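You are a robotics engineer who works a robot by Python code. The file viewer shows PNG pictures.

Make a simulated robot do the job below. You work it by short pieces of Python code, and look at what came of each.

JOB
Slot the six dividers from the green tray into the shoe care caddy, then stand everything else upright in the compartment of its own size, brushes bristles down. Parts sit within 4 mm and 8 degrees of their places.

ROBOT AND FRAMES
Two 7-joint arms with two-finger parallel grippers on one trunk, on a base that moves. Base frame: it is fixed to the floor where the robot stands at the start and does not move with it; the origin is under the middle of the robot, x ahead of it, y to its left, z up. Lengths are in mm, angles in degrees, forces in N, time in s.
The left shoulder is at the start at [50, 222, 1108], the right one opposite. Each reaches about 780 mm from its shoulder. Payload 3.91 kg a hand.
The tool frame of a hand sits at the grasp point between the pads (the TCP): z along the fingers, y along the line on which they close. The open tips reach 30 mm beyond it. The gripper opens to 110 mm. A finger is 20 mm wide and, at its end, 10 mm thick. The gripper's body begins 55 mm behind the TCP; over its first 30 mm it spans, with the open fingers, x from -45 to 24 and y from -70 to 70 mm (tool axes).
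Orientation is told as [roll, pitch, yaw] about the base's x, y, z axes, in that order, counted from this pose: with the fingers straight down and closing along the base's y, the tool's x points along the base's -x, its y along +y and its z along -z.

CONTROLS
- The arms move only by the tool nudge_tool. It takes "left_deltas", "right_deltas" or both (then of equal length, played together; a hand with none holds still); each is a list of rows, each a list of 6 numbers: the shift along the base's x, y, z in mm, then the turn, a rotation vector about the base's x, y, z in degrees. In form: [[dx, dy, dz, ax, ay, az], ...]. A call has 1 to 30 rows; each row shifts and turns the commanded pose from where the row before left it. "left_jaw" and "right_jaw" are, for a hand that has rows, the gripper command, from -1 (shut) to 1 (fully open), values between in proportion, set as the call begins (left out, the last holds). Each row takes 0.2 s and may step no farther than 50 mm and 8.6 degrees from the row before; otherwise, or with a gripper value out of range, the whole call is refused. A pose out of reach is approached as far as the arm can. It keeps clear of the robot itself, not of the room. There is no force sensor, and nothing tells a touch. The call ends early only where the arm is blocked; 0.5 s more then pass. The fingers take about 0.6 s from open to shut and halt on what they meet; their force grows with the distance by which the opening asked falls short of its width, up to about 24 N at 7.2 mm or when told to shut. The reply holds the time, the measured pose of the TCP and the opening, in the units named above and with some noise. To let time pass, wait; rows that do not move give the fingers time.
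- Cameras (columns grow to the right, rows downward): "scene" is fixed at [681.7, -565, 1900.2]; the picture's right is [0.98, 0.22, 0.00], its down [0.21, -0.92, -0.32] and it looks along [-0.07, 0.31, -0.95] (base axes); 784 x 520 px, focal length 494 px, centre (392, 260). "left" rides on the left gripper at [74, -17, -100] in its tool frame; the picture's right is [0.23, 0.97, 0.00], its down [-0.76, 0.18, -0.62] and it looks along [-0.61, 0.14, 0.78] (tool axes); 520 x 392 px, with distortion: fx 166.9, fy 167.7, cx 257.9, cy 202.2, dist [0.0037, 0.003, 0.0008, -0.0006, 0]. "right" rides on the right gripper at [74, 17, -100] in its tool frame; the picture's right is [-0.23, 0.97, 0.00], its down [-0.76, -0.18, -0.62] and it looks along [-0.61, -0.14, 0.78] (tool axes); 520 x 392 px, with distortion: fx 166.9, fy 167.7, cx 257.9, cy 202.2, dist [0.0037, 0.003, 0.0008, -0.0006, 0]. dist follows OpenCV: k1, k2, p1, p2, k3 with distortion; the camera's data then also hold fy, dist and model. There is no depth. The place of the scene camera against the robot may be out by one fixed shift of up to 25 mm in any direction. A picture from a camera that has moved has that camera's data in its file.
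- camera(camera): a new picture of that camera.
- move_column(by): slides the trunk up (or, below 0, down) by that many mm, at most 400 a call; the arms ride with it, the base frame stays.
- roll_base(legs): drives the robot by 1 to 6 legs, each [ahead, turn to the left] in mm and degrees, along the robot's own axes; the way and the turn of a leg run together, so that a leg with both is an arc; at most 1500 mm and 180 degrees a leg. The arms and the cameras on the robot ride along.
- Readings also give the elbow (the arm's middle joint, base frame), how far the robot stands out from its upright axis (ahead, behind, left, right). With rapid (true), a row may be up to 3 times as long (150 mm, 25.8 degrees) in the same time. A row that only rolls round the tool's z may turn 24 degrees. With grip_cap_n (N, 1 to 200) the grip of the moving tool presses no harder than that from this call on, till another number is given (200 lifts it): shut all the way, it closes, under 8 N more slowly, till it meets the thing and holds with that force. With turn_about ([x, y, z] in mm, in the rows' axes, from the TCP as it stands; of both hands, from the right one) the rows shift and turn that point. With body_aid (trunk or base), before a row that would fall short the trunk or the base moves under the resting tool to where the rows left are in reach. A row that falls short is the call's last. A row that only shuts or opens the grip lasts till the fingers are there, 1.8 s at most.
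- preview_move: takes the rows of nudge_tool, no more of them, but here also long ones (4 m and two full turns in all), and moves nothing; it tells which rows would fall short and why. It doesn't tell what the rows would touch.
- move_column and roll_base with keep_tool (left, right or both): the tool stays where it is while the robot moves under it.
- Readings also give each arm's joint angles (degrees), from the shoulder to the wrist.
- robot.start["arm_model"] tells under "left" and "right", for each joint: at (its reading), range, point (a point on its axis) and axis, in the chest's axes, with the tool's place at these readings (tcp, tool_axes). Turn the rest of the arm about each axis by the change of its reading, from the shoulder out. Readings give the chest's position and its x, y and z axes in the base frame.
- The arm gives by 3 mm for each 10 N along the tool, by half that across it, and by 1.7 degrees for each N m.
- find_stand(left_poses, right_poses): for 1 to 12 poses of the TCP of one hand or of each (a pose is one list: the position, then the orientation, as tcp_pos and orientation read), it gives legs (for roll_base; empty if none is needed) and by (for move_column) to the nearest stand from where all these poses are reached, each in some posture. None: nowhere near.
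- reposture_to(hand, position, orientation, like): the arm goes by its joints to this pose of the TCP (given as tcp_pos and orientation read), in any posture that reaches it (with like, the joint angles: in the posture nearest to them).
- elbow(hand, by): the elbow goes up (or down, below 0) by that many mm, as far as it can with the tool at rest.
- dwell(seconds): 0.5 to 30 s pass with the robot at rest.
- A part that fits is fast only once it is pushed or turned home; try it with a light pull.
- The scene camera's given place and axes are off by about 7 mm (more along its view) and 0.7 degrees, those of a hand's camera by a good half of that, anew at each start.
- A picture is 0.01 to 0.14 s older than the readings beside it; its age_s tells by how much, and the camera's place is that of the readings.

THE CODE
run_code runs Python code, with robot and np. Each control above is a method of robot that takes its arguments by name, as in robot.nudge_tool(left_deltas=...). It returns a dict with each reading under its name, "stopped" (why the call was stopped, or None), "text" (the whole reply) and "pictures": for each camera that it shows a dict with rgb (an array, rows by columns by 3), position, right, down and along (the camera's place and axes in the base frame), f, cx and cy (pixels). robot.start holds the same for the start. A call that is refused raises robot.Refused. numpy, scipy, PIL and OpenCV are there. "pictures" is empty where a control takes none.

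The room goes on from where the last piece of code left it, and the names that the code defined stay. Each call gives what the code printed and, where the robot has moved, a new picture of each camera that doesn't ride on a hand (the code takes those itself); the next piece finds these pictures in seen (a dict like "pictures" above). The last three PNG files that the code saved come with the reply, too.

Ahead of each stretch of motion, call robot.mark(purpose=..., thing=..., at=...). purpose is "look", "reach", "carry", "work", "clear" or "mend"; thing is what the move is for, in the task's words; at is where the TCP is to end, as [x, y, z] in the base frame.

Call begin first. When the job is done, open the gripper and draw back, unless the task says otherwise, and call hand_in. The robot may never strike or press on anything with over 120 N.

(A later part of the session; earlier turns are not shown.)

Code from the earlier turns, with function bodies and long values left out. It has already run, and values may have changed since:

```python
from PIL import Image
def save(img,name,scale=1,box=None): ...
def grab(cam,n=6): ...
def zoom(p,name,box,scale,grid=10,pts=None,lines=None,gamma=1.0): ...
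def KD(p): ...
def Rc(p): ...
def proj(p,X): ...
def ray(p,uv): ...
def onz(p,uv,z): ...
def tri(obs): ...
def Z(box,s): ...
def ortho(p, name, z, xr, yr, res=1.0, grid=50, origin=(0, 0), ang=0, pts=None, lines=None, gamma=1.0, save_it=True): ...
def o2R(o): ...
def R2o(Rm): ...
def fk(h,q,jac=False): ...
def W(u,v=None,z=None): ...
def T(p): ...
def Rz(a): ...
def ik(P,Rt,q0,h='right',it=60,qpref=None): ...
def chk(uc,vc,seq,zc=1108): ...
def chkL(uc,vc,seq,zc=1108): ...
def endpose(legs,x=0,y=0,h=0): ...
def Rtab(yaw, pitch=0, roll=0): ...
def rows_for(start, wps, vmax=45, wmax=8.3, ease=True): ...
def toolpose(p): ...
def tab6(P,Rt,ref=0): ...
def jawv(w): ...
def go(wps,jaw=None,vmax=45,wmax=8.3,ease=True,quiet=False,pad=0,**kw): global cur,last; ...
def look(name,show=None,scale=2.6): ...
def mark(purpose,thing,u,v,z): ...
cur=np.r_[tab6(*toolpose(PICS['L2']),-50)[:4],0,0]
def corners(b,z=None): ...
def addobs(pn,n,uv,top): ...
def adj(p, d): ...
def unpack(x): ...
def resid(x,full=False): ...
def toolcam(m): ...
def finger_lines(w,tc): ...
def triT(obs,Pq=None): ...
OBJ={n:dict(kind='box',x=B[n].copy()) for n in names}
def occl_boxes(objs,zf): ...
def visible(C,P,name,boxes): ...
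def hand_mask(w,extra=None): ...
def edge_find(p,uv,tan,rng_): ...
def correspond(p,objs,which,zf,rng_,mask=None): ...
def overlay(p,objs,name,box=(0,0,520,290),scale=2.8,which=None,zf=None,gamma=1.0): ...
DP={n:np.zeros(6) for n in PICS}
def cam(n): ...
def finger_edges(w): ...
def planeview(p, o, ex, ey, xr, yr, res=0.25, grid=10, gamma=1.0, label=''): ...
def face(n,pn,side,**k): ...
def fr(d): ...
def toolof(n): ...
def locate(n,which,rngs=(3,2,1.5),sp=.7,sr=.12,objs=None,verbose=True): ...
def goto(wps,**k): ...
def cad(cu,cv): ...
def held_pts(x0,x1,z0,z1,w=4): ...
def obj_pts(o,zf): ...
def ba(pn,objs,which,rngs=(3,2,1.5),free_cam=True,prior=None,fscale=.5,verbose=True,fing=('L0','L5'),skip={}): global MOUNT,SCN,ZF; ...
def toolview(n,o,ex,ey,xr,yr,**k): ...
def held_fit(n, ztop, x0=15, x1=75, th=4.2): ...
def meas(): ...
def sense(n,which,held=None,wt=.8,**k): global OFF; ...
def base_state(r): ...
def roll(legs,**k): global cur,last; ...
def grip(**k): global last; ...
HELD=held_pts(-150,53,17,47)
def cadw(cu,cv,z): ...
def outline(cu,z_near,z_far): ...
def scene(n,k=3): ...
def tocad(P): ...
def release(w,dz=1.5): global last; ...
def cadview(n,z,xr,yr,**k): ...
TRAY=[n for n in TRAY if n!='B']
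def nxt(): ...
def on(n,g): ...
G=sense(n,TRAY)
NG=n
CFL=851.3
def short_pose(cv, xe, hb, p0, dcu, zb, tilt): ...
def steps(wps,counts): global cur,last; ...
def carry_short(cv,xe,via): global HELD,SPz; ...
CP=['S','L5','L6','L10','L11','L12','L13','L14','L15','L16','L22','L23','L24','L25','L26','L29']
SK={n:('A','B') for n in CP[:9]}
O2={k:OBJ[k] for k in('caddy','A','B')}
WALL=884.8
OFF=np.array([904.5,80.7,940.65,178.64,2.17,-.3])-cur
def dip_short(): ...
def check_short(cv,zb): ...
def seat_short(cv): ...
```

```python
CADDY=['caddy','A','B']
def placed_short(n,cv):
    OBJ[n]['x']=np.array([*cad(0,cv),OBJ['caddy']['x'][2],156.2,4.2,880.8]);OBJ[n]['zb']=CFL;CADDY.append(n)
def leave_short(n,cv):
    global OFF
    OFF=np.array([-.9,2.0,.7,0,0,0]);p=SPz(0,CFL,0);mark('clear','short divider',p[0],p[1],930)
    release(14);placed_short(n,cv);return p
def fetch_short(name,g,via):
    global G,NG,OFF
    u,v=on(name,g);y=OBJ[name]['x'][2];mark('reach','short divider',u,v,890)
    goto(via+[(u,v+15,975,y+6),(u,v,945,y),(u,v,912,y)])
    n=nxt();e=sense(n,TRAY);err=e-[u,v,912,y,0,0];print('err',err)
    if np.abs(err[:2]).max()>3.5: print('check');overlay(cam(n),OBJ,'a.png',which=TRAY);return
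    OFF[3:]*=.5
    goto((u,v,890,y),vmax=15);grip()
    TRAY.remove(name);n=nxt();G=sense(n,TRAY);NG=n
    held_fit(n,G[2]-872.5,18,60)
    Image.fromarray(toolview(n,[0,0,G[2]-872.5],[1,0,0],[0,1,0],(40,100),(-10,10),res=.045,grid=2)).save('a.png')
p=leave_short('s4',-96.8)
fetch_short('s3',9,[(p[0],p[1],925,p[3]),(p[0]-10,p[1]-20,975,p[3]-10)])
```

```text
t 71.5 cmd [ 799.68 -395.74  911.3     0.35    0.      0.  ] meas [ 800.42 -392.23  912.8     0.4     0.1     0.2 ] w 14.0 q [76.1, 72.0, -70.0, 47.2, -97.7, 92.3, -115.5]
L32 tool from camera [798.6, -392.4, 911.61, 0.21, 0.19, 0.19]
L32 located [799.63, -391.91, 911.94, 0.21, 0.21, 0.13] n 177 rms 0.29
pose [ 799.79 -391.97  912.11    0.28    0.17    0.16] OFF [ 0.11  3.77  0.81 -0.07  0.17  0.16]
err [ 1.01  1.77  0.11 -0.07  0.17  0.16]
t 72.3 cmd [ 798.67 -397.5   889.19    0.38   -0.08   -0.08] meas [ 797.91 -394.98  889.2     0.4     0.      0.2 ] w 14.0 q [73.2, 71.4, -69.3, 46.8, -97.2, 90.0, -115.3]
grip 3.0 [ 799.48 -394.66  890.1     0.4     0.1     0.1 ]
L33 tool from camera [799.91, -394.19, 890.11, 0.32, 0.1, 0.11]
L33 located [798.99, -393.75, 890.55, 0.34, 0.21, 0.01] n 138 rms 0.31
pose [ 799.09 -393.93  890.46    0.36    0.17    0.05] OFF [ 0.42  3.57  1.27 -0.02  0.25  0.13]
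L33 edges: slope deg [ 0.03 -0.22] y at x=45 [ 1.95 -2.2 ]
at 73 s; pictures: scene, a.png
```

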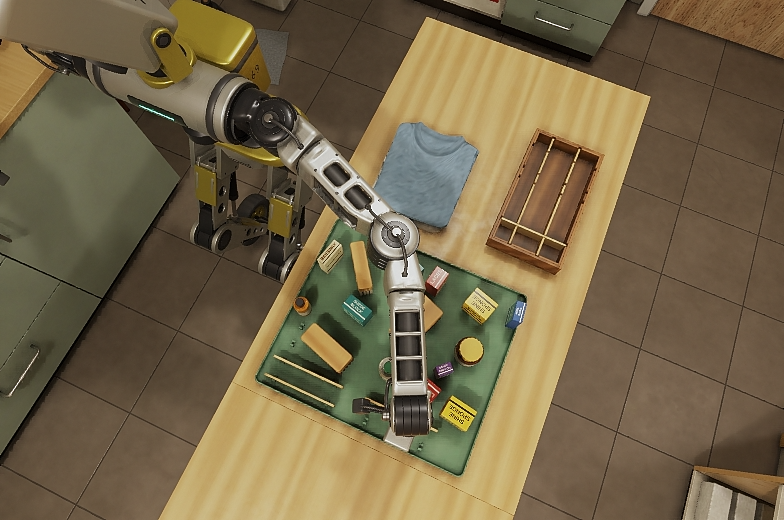

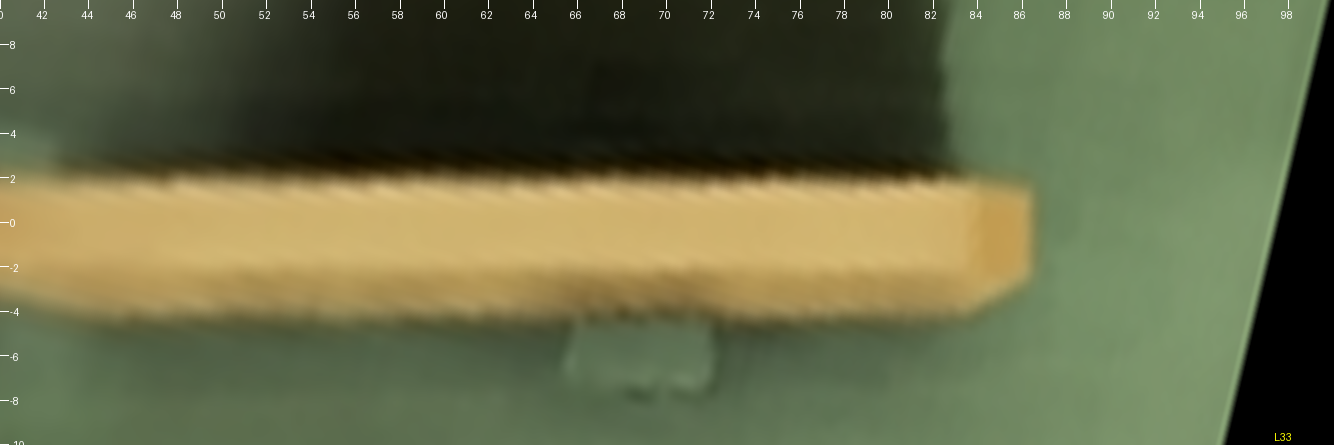

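```python
OFF=np.array([-.5,2.8,.7,-.05,.1,-.1])
print(robot.preview_move(left_deltas=rows_for(cur,[(800,-380,980,5),(860,-30,985,120),(893,190,975,175),(893,190,897,179)],100,20))['text'])
n=carry_short(17.0,86.9+.2,[(850,-20,985,120)])
```

```text
every row is in reach
t 78.3 cmd [892.85 190.67 939.49 178.97   2.57   0.1 ] meas [893.32 192.77 939.6  178.8    2.5   -0.1 ] w 3.0 q [87.8, 136.8, -86.4, 45.9, -90.4, 90.2, -2.1]
L34 tool from camera [891.6, 193.14, 940.69, 178.87, 2.4, -0.03]
L34 located [893.02, 194.45, 939.94, 178.84, 2.5, -0.14] n 288 rms 0.20
pose [893.08 194.12 939.87 178.82   2.5   -0.12] OFF [ 0.23  3.45  0.38 -0.15 -0.07 -0.22]
err [ 0.73  0.65 -0.32 -0.1  -0.17 -0.12]
at 78 s; pictures: scene, a.png, b.png
```

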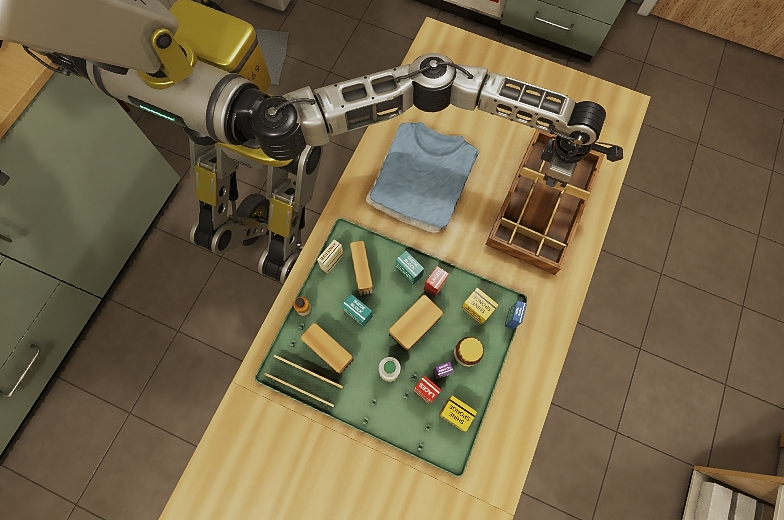

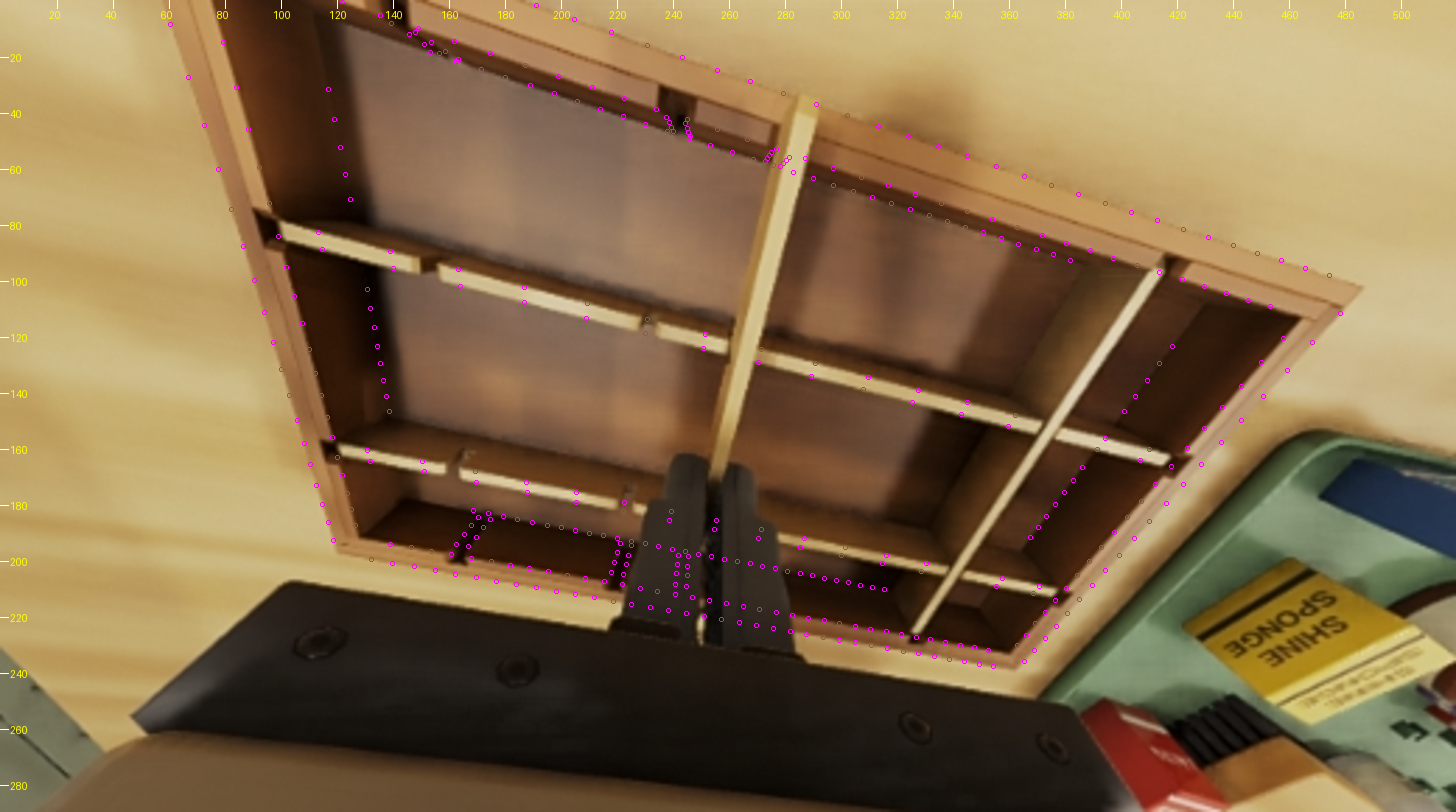

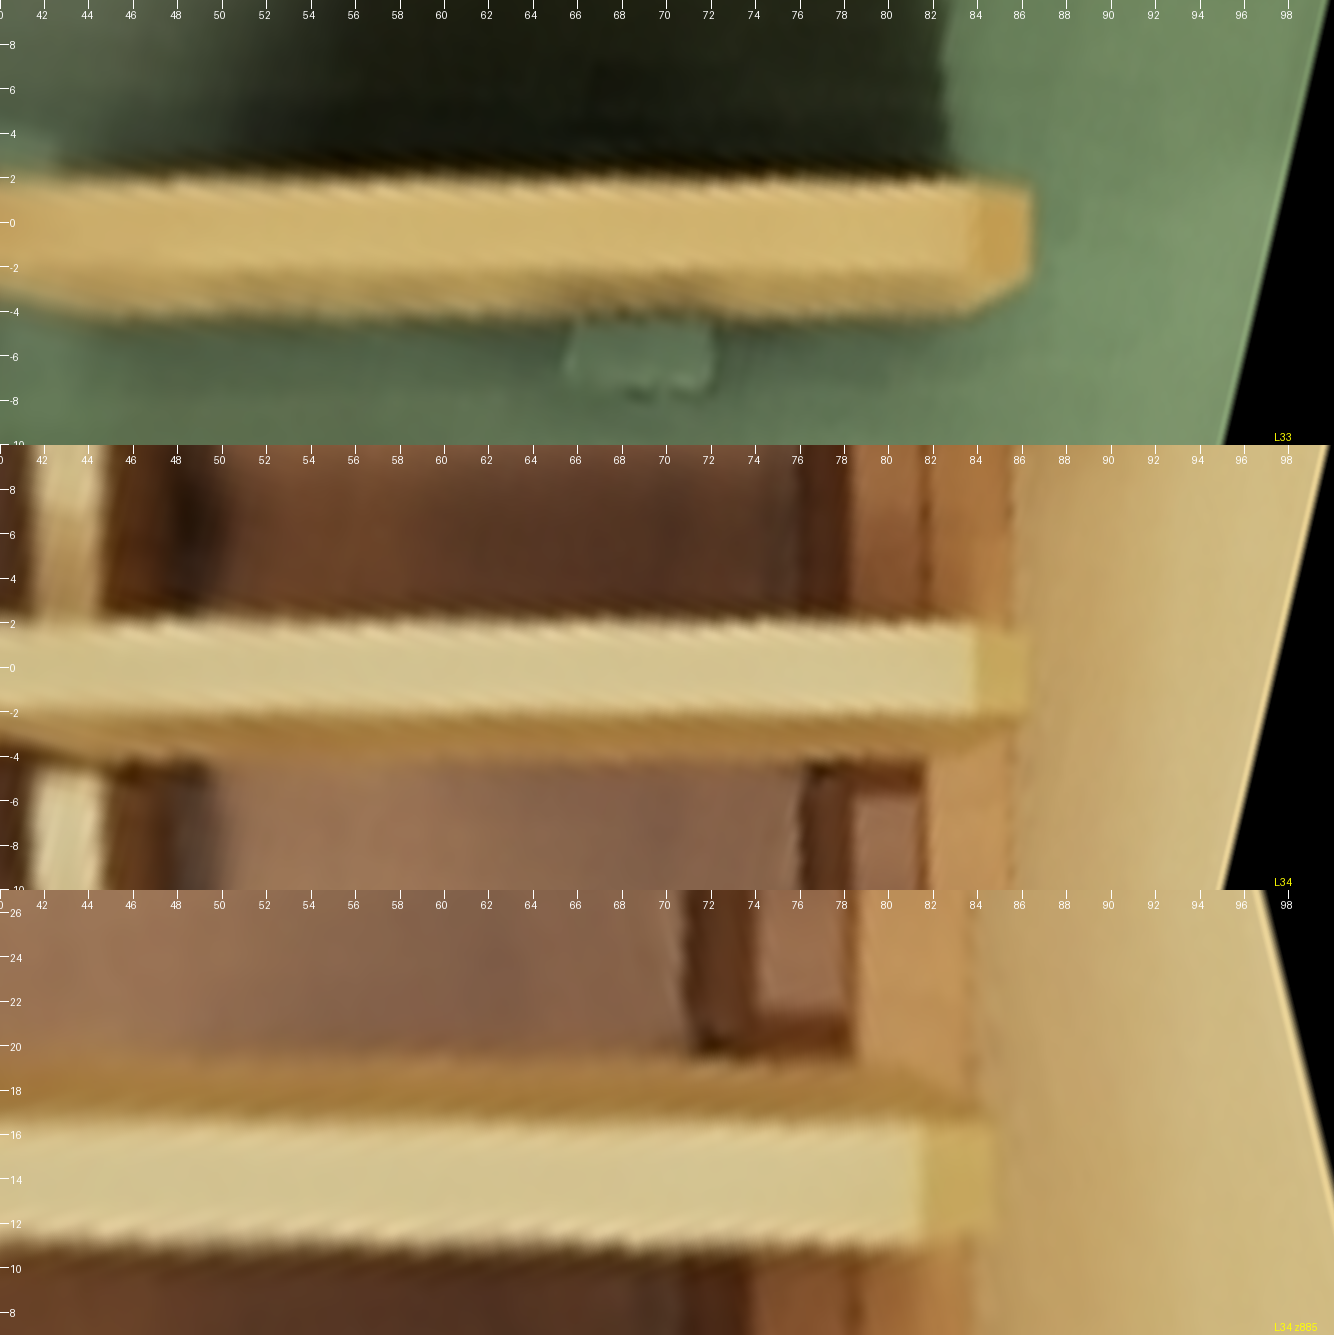

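```python
OFF[1]=3.6;OFF[3:]*=.4
dip_short();e=check_short(17.0,WALL-14)
```

```text
t 80.1 cmd [893.36 189.84 917.25 178.98   0.2    0.09] meas [894.38 192.58 919.1  178.8    0.3    0.  ]
L35 tool from camera [892.41, 192.48, 917.19, 178.79, 0.31, -0.03]
L35 located [893.14, 192.84, 918.44, 178.72, 0.35, 0.02] n 253 rms 0.20
pose [893.39 192.78 918.57 178.75   0.33   0.01] OFF [ 0.04  2.94  1.32 -0.22  0.14 -0.08]
err [-0.19 -0.66  0.94 -0.16  0.17  0.01]
at 80 s; pictures: scene, b.png, a.png
```

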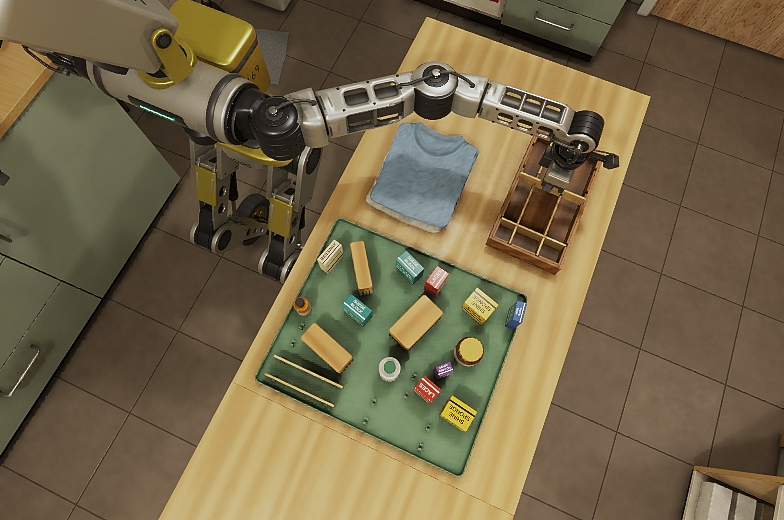

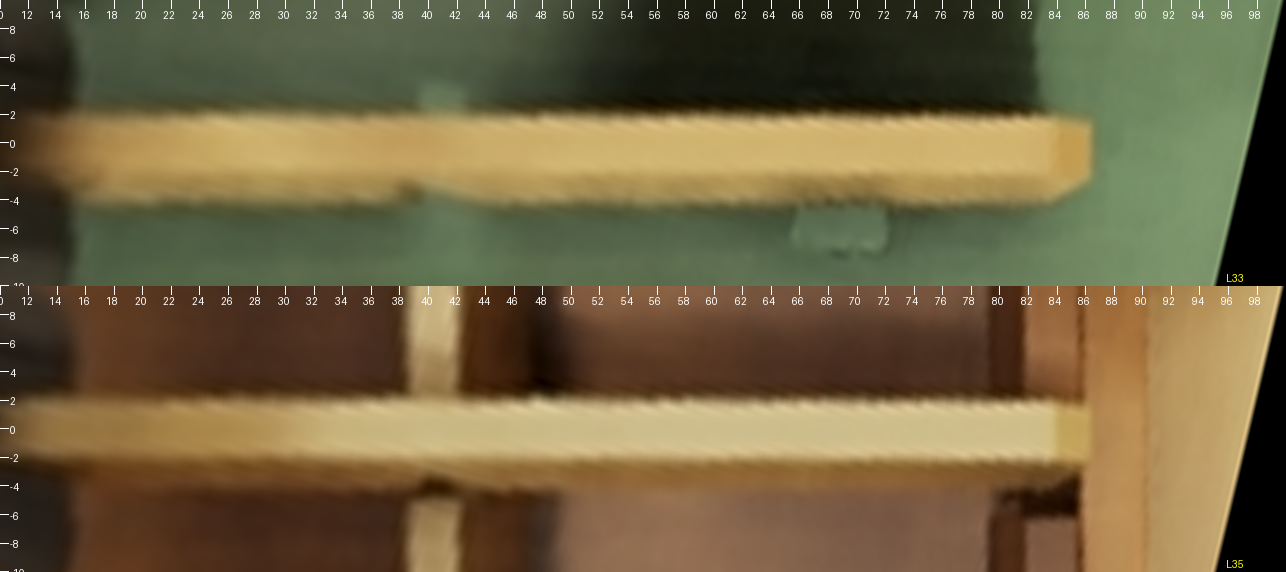

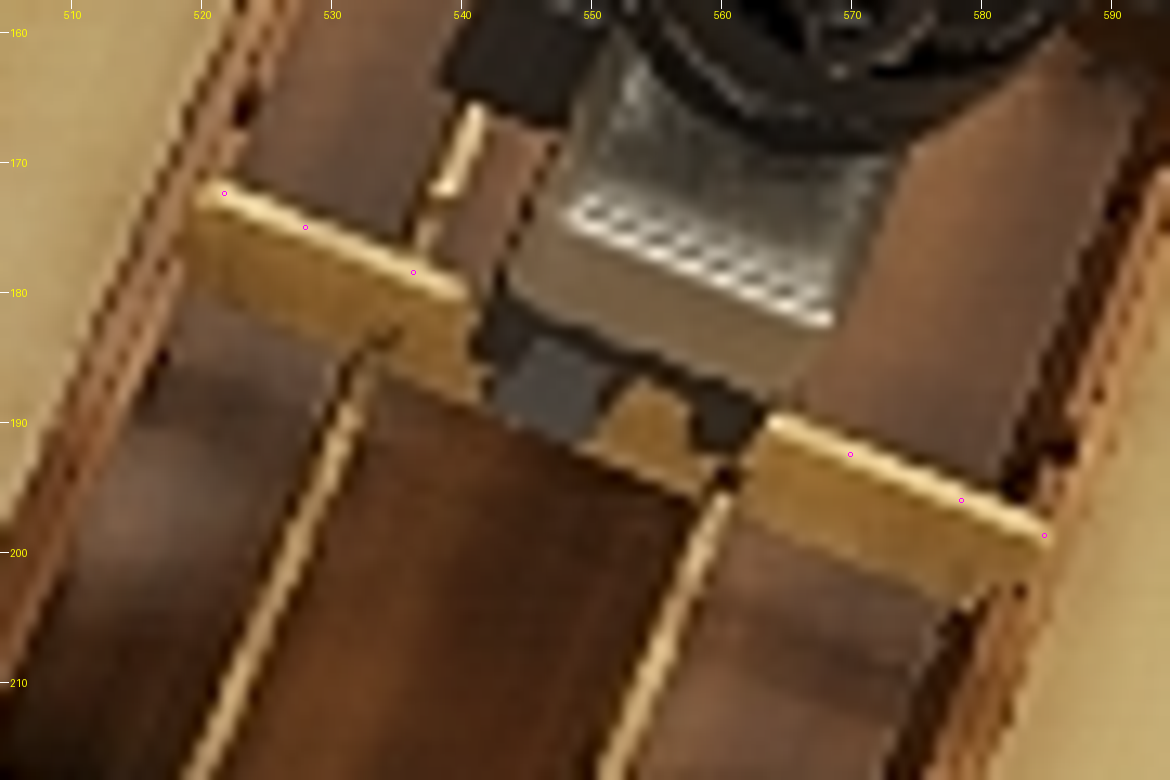

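```python
OFF[1]=3.1;OFF[2]=.9
e=seat_short(17.0)
```

```text
t 81.2 cmd [893.55 190.34 895.73 179.03   0.1    0.04] meas [893.36 193.6  897.9  178.8    0.3   -0.1 ]
L36 tool from camera [892.39, 192.11, 897.62, 178.81, 0.39, 0.04]
L36 located [893.19, 193.46, 897.94, 178.72, 0.38, -0.05] n 201 rms 0.20
pose [893.23 193.48 897.93 178.75   0.35  -0.07] OFF [-0.32  3.14  2.2  -0.27  0.25 -0.11]
err [-0.36  0.04 -0.2  -0.16  0.18 -0.07]
at 81 s; pictures: scene, b.png, a.png
```

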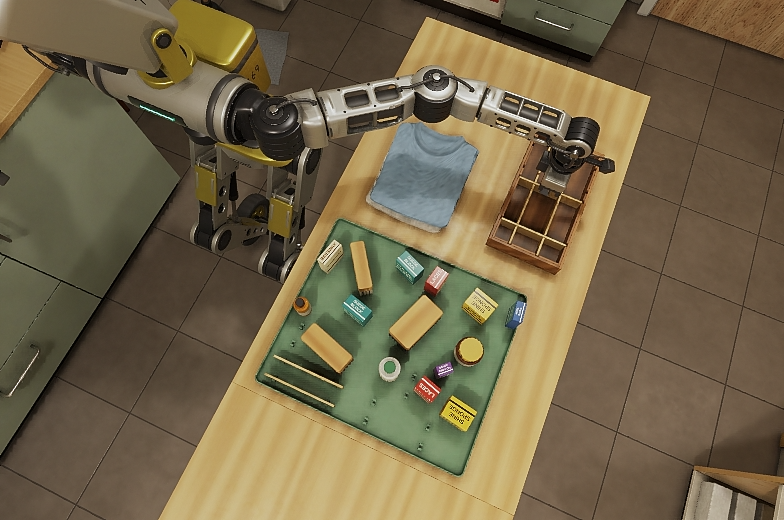

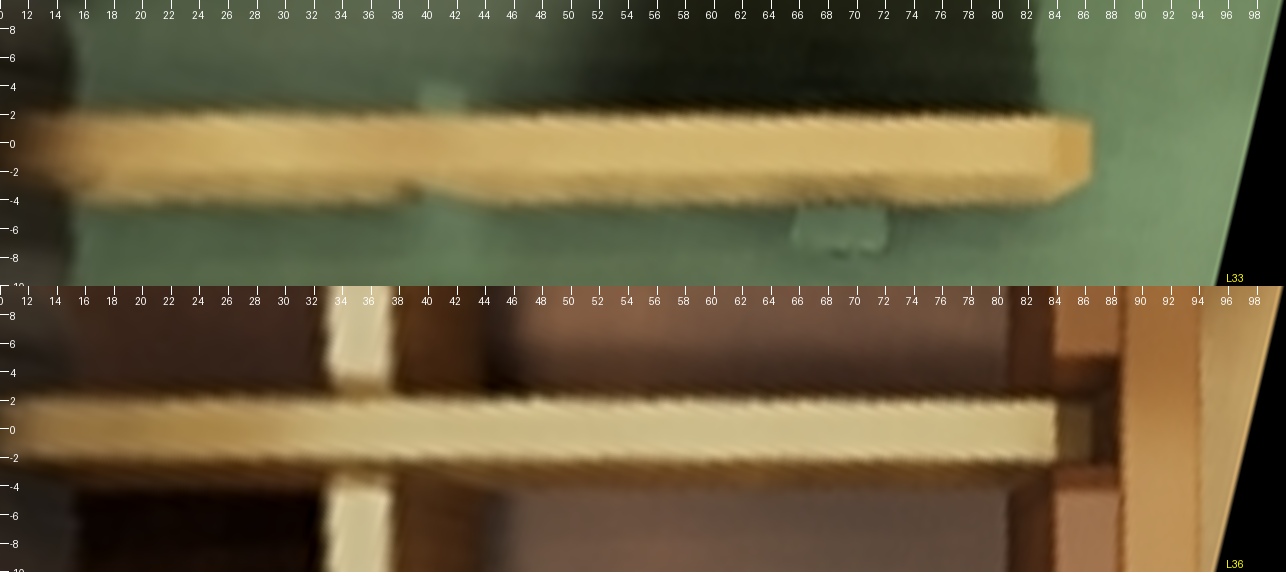

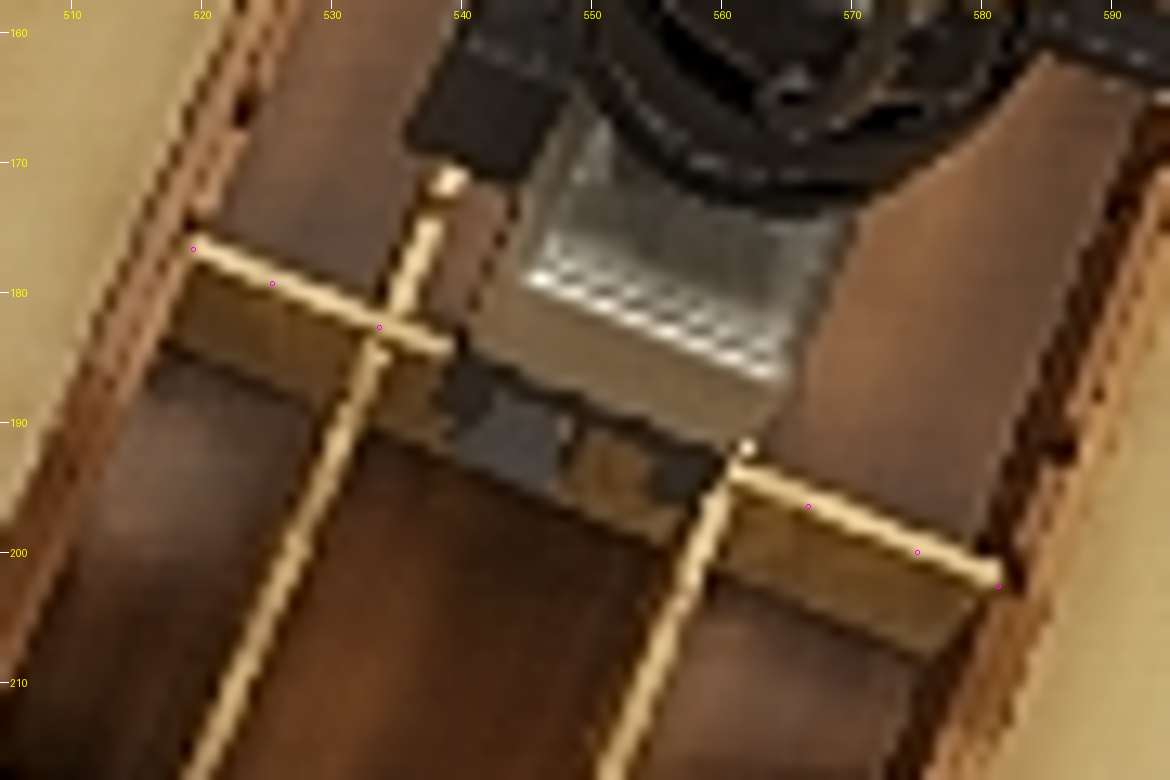

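```python
p=leave_short('s3',17.0);OFF=np.array([-.2,3.1,.8,0,0,0])
goto([(p[0],p[1],925,p[3]),(p[0]-20,p[1]-50,978,p[3]-20)],quiet=True)
mark('reach','short divider',*on('s2',8),890)
OFF=np.zeros(6);roll([[-96,0.4]])
fetch_short('s2',8,[])
```

```text
t 84.7 None chest [ 157.86  110.07 1107.6 ] heading -89.4 tcp [873.   242.44 979.9  159.2    0.1    0.2 ]
t 89.2 cmd [ 592.49 -434.56  912.      0.23    0.      0.  ] meas [ 590.84 -435.    910.4     0.2    -0.      0.3 ] w 14.1 q [81.7, 47.7, -74.7, 52.7, -99.9, 94.1, -86.4]
L37 tool from camera [590.29, -436.01, 910.42, 0.17, 0.03, 0.2]
L37 located [591.59, -436.01, 910.48, 0.2, 0.01, 0.28] n 183 rms 0.33
pose [ 591.44 -435.81  910.46    0.2     0.01    0.29] OFF [-1.05 -1.25 -1.54 -0.03  0.01  0.29]
err [-1.05 -1.25 -1.54 -0.03  0.01  0.29]
t 90.0 cmd [ 593.55 -433.32  891.54    0.24   -0.     -0.14] meas [ 592.35 -434.39  890.3     0.3    -0.4    -0.4 ] w 14.1 q [79.2, 48.6, -74.9, 54.2, -100.1, 91.2, -85.6]
grip 3.0 [ 592.35 -434.39  890.2     0.3    -0.4    -0.4 ]
L38 tool from camera [591.31, -433.96, 889.73, 0.3, -0.26, -0.36]
L38 located [592.67, -433.57, 889.19, 0.3, -0.26, -0.2] n 126 rms 0.32
pose [ 592.6  -433.74  889.39    0.3    -0.32   -0.28] OFF [-0.94 -0.42 -2.15  0.06 -0.31 -0.14]
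L38 edges: slope deg [ 0.05 -0.24] y at x=45 [ 2.08 -2.05]
at 91 s; pictures: scene, a.png
```

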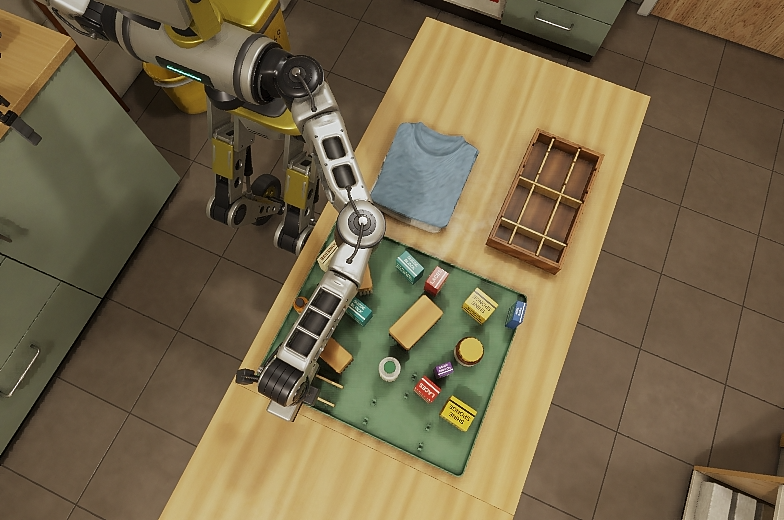

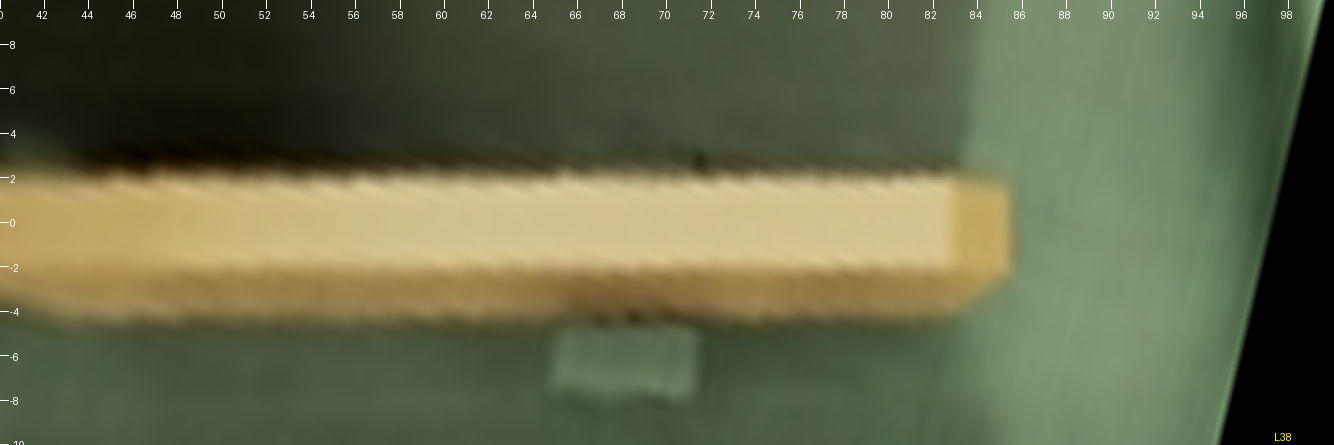

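```python
OFF=np.array([-1.0,-.9,-1.8,0,0,0])
n=carry_short(45.0,85.9+.1,[(820,80,985,140)])
```

```text
t 96.0 cmd [895.41 222.33 941.06 178.92   2.18   0.  ] meas [893.73 221.11 939.4  179.1    2.3   -0.4 ] w 3.0 q [86.1, 135.3, -87.5, 57.8, -88.4, 89.1, 11.2]
L39 tool from camera [894.11, 221.47, 939.53, 178.98, 2.33, -0.49]
L39 located [894.85, 221.92, 939.48, 178.99, 2.29, -0.46] n 286 rms 0.21
pose [894.62 221.76 939.47 179.03   2.3   -0.44] OFF [-0.79 -0.57 -1.59  0.11  0.11 -0.44]
err [ 0.21  0.33  0.21  0.11  0.11 -0.44]
at 96 s; pictures: scene, a.png, b.png
```

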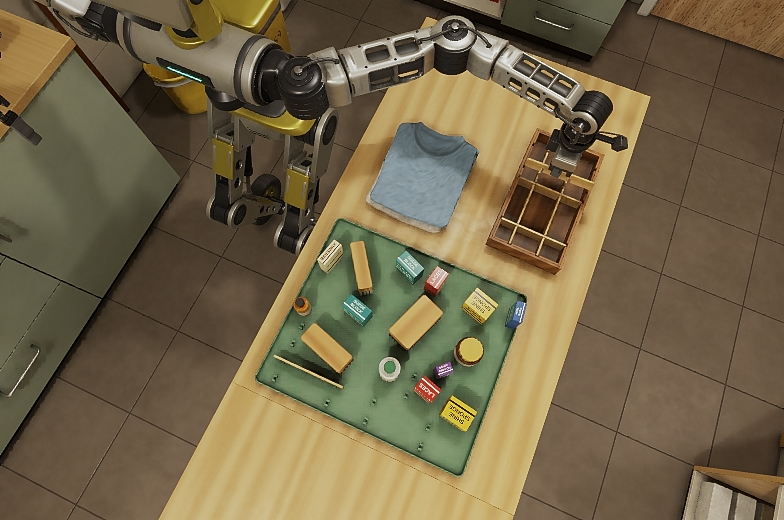

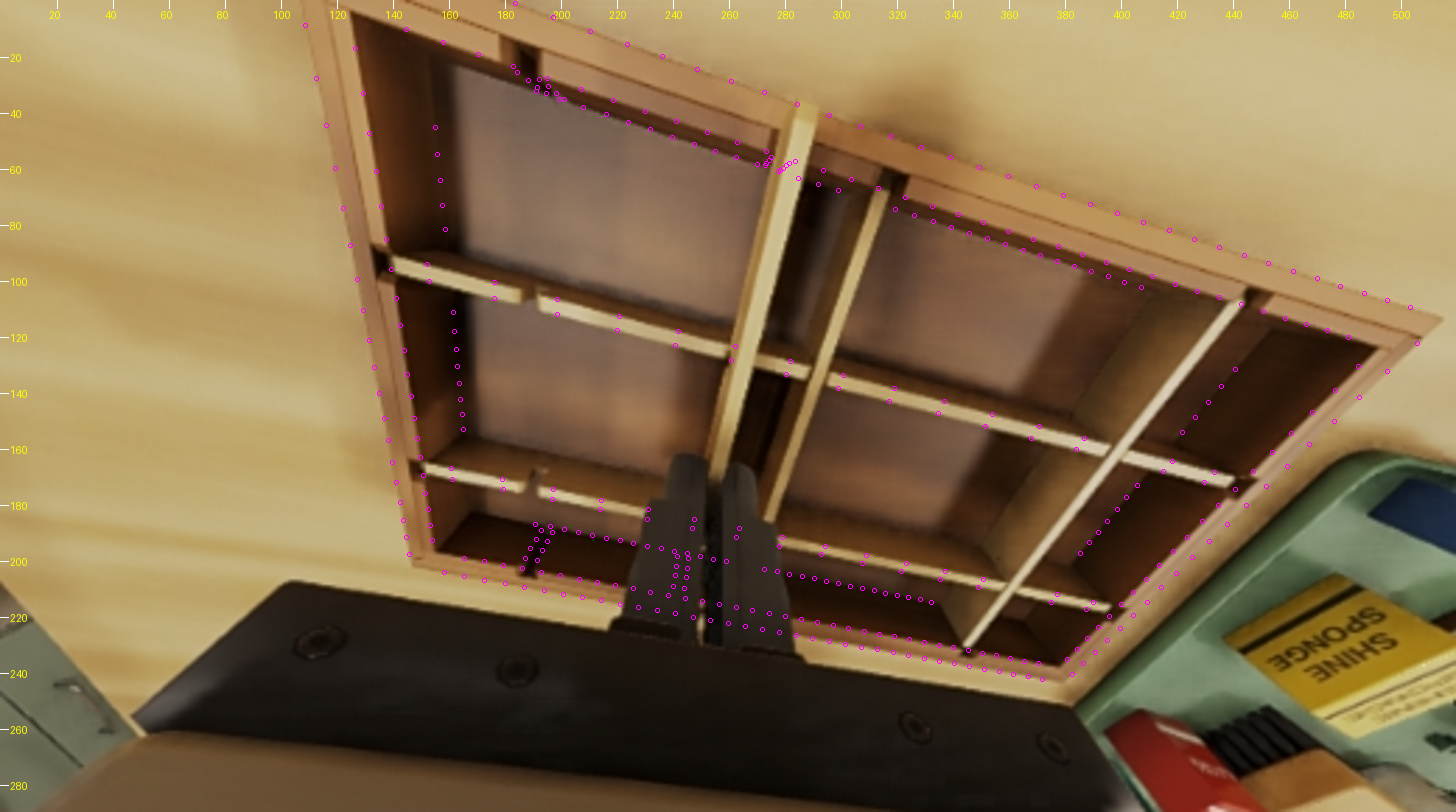

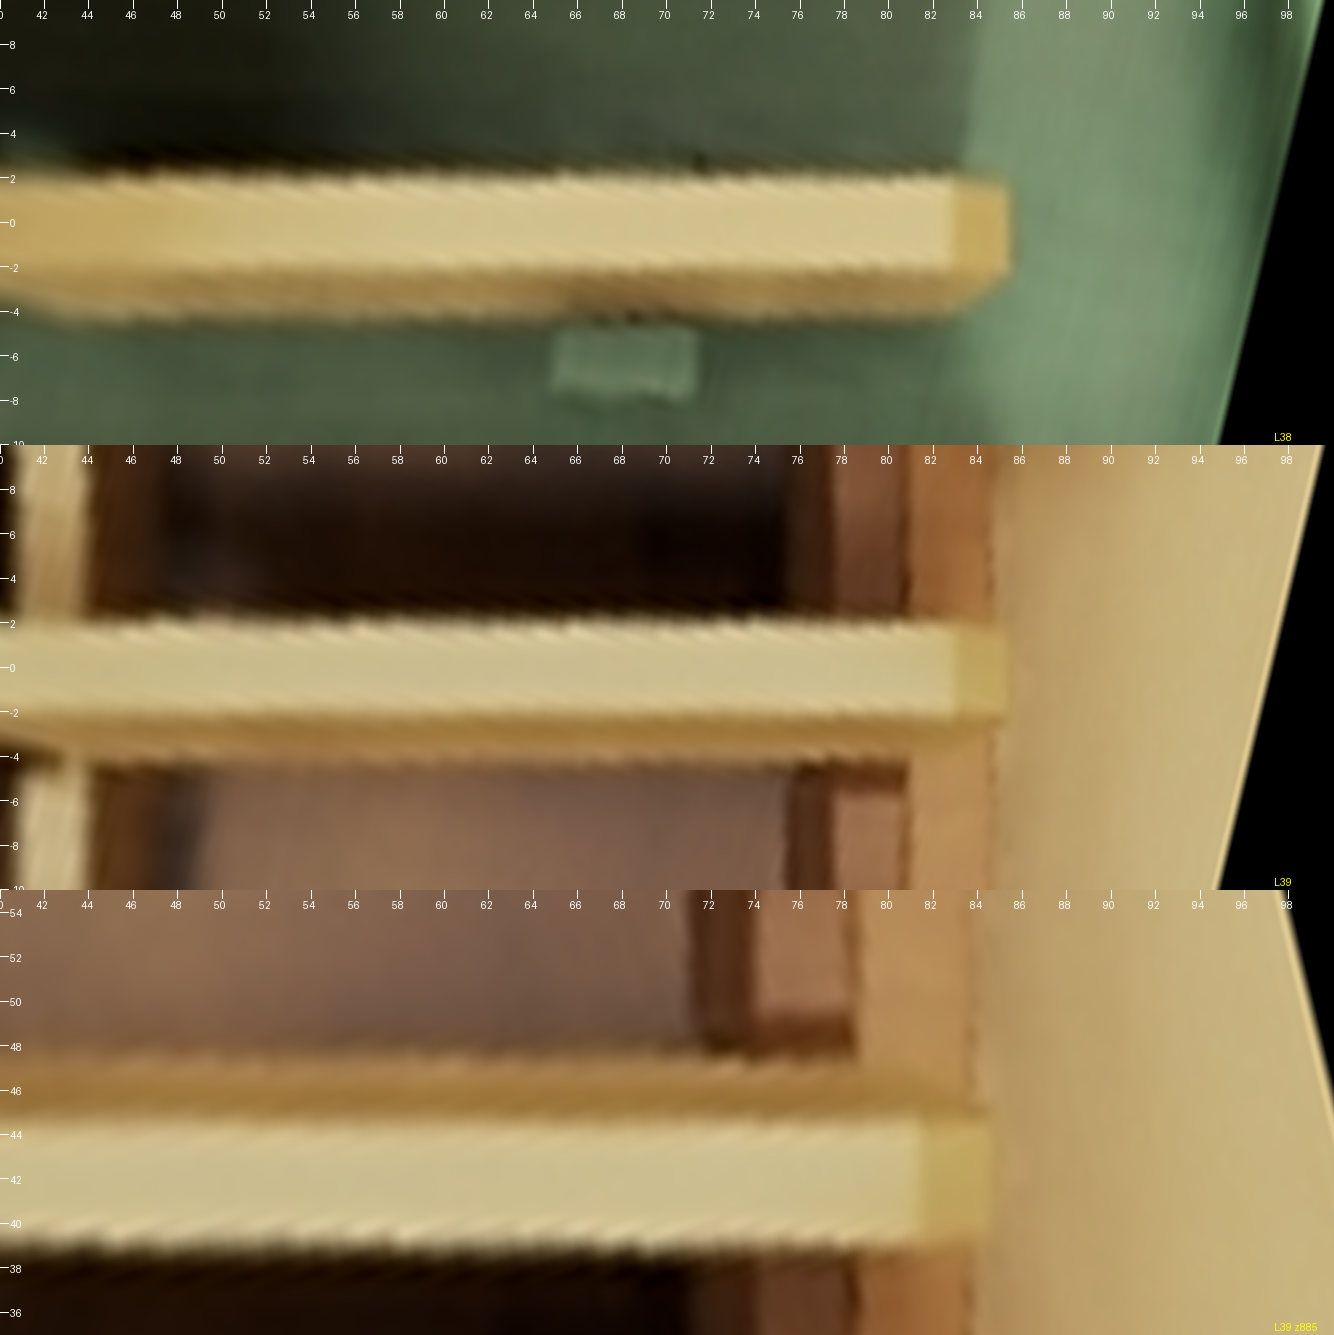

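```python
def insert_short(cv):
    OFF[3:]*=.4;OFF[1]-=.2
    dip_short();o=OFF.copy();e=check_short(cv,WALL-14);err=e-SPz(0,WALL-14,0)
    if abs(err[2])>1.6 or abs(err[4])>.55: print('not clean');return
    OFF[:3]=.5*(OFF[:3]+o[:3])
    return seat_short(cv)
e=insert_short(45.0)
```

```text
t 97.8 cmd [896.39 222.18 918.23 178.87  -0.36   0.17] meas [894.55 221.08 916.8  179.    -0.3   -0.1 ]
L40 tool from camera [894.35, 221.2, 916.14, 178.88, -0.35, -0.05]
L40 located [895.6, 221.52, 916.34, 178.8, -0.37, -0.07] n 238 rms 0.22
pose [895.39 221.43 916.43 178.88  -0.34  -0.08] OFF [-1.   -0.75 -1.8   0.01  0.02 -0.26]
err [-0.21  0.02 -0.2  -0.04 -0.03 -0.08]
t 98.8 cmd [896.49 222.17 897.33 178.91  -0.33   0.13] meas [894.67 222.02 897.8  179.    -0.3   -0.1 ]
L41 tool from camera [895.55, 221.09, 897.95, 178.97, -0.2, -0.01]
L41 located [895.29, 221.65, 897.64, 178.84, -0.3, -0.1] n 189 rms 0.21
pose [895.16 221.72 897.67 178.9   -0.3   -0.1 ] OFF [-1.33 -0.45  0.34 -0.01  0.02 -0.23]
err [-0.44  0.31  0.53 -0.01  0.02 -0.1 ]
at 99 s; pictures: scene, b.png, a.png
```

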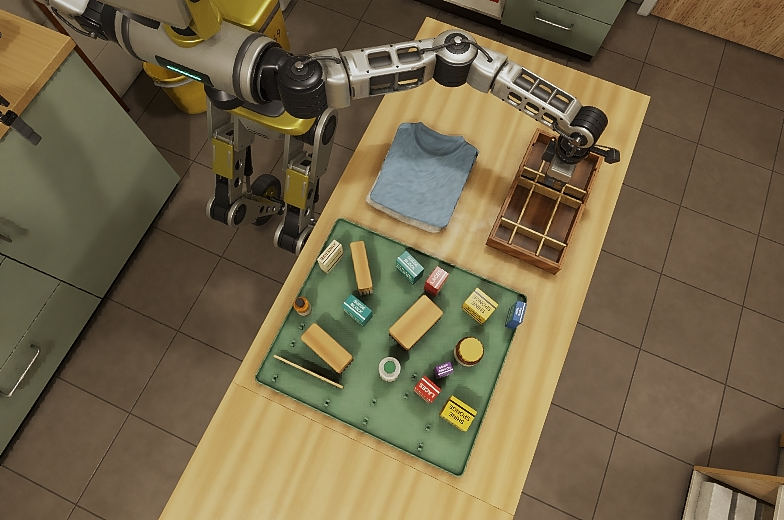

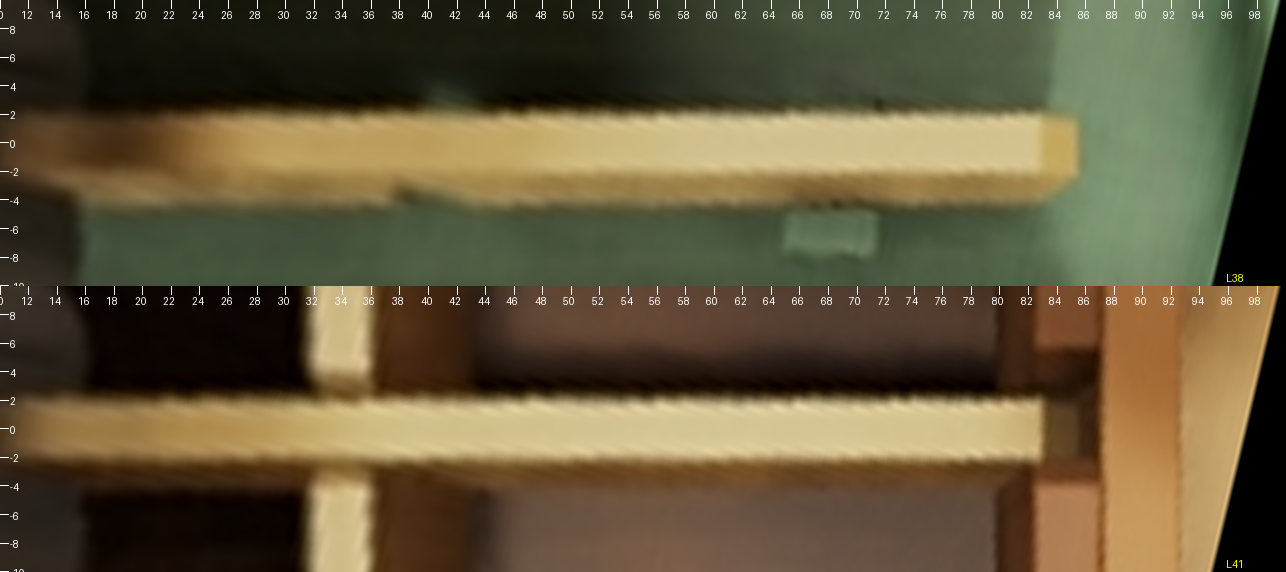

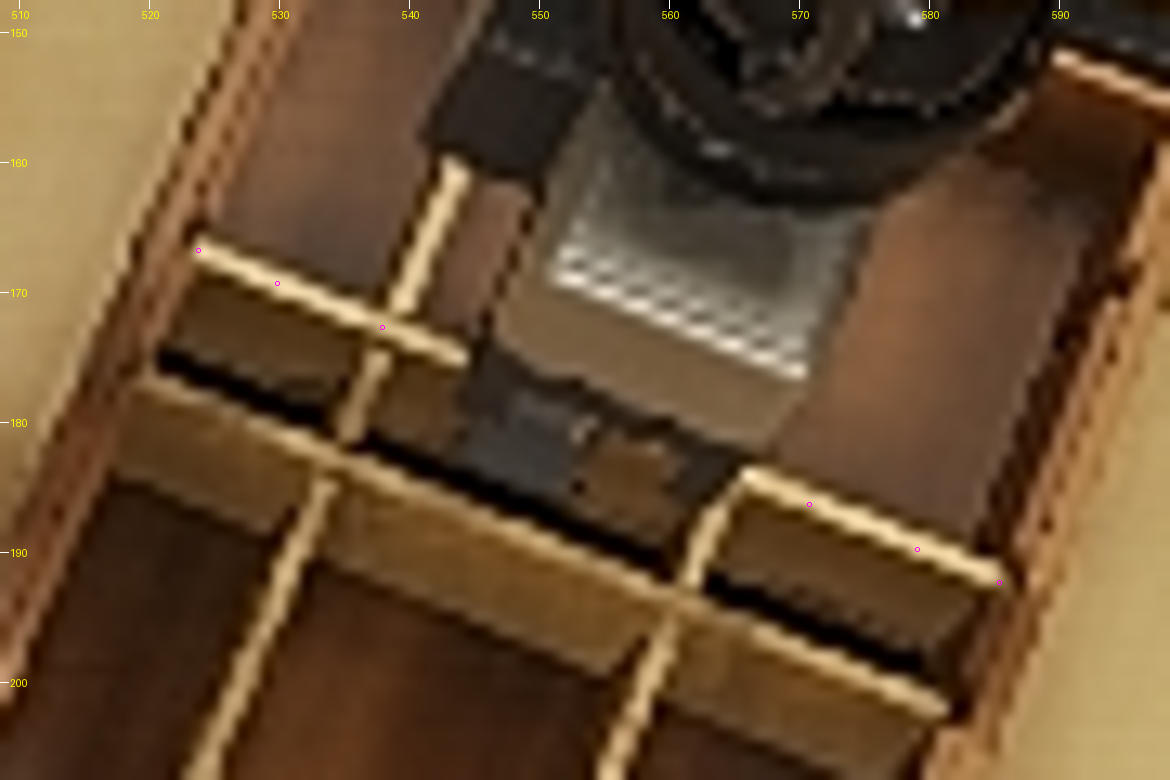

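```python
p=leave_short('s2',45.0);OFF=np.array([-1.0,-.7,-1.7,0,0,0])
fetch_short('s1',9,[(p[0],p[1],925,p[3]),(p[0]-12,p[1]-25,975,p[3]-10)])
```

```text
t 104.8 cmd [ 594.55 -394.31  913.7     0.18    0.      0.  ] meas [ 593.07 -394.97  912.4     0.3    -0.1     0.1 ] w 13.9 q [79.8, 57.7, -74.3, 69.2, -97.7, 94.8, -79.8]
L42 tool from camera [593.61, -394.53, 911.83, 0.28, -0.08, 0.08]
L42 located [592.83, -394.76, 912.58, 0.22, -0.13, 0.13] n 162 rms 0.32
pose [ 592.88 -394.8   912.55    0.25   -0.12    0.12] OFF [-1.68 -0.5  -1.15  0.08 -0.12  0.12]
err [-0.68  0.2   0.55  0.08 -0.12  0.12]
t 105.6 cmd [ 595.23 -394.51  891.15    0.14    0.06   -0.06] meas [ 594.13 -395.67  888.6     0.4    -0.1     0.1 ] w 13.9 q [77.2, 57.5, -74.8, 68.4, -98.0, 91.7, -80.2]
grip 3.0 [ 594.21 -395.55  888.9     0.4    -0.1     0.1 ]
L43 tool from camera [594.3, -395.21, 888.3, 0.38, -0.03, 0.17]
L43 located [595.0, -395.26, 888.5, 0.41, -0.13, 0.27] n 94 rms 0.33
pose [ 594.84 -395.32  888.58    0.41   -0.12    0.2 ] OFF [-0.39 -0.81 -2.57  0.27 -0.18  0.26]
L43 edges: slope deg [-0.02 -0.23] y at x=45 [ 1.99 -2.05]
at 106 s; pictures: scene, a.png
```

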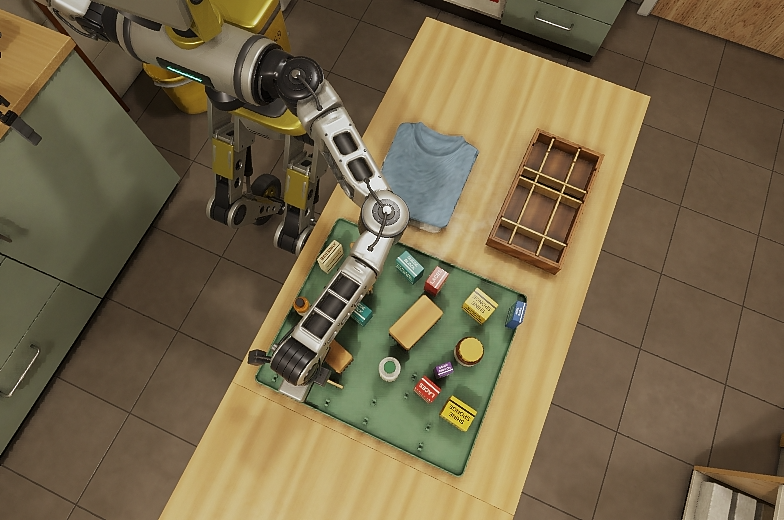

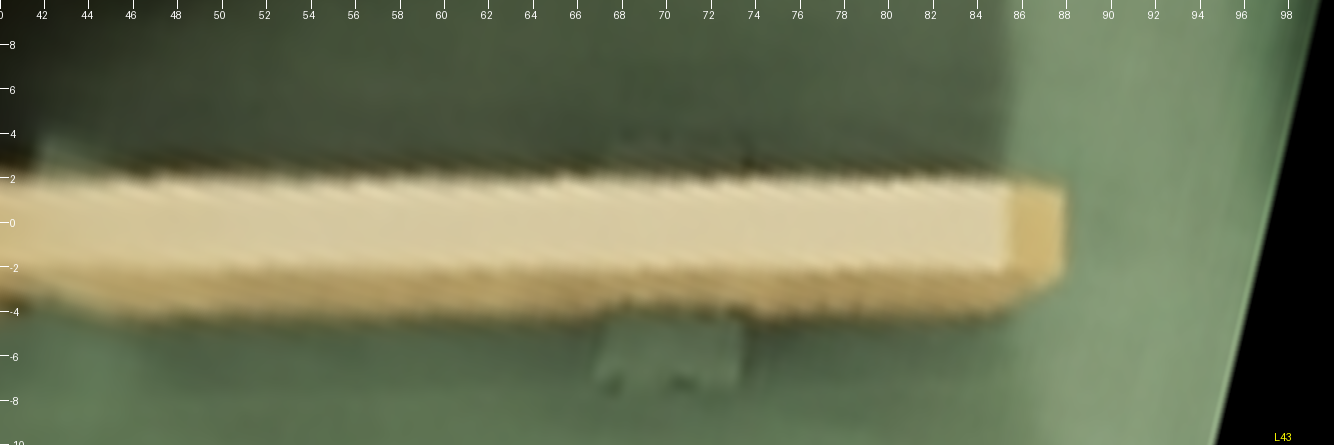

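```python
OFF=np.array([-1.0,-.6,-1.7,0,0,-.1])
n=carry_short(109.3,88.5,[(825,150,985,145)])
```

```text
t 111.7 cmd [894.   286.37 940.01 178.92   2.38   0.1 ] meas [892.9 284.4 936.9 179.1   2.3   0.1] w 3.0 q [88.5, 136.3, -86.8, 46.9, -90.7, 90.1, -0.7]
L44 tool from camera [892.79, 283.91, 938.49, 179.0, 2.23, -0.06]
L44 located [892.96, 284.99, 937.82, 179.02, 2.19, -0.15] n 245 rms 0.20
pose [892.95 284.87 937.64 179.05   2.23  -0.05] OFF [-1.06 -1.5  -2.37  0.14 -0.15 -0.15]
err [-0.06 -0.9  -0.67  0.14 -0.15 -0.05]
at 112 s; pictures: scene, a.png, b.png
```

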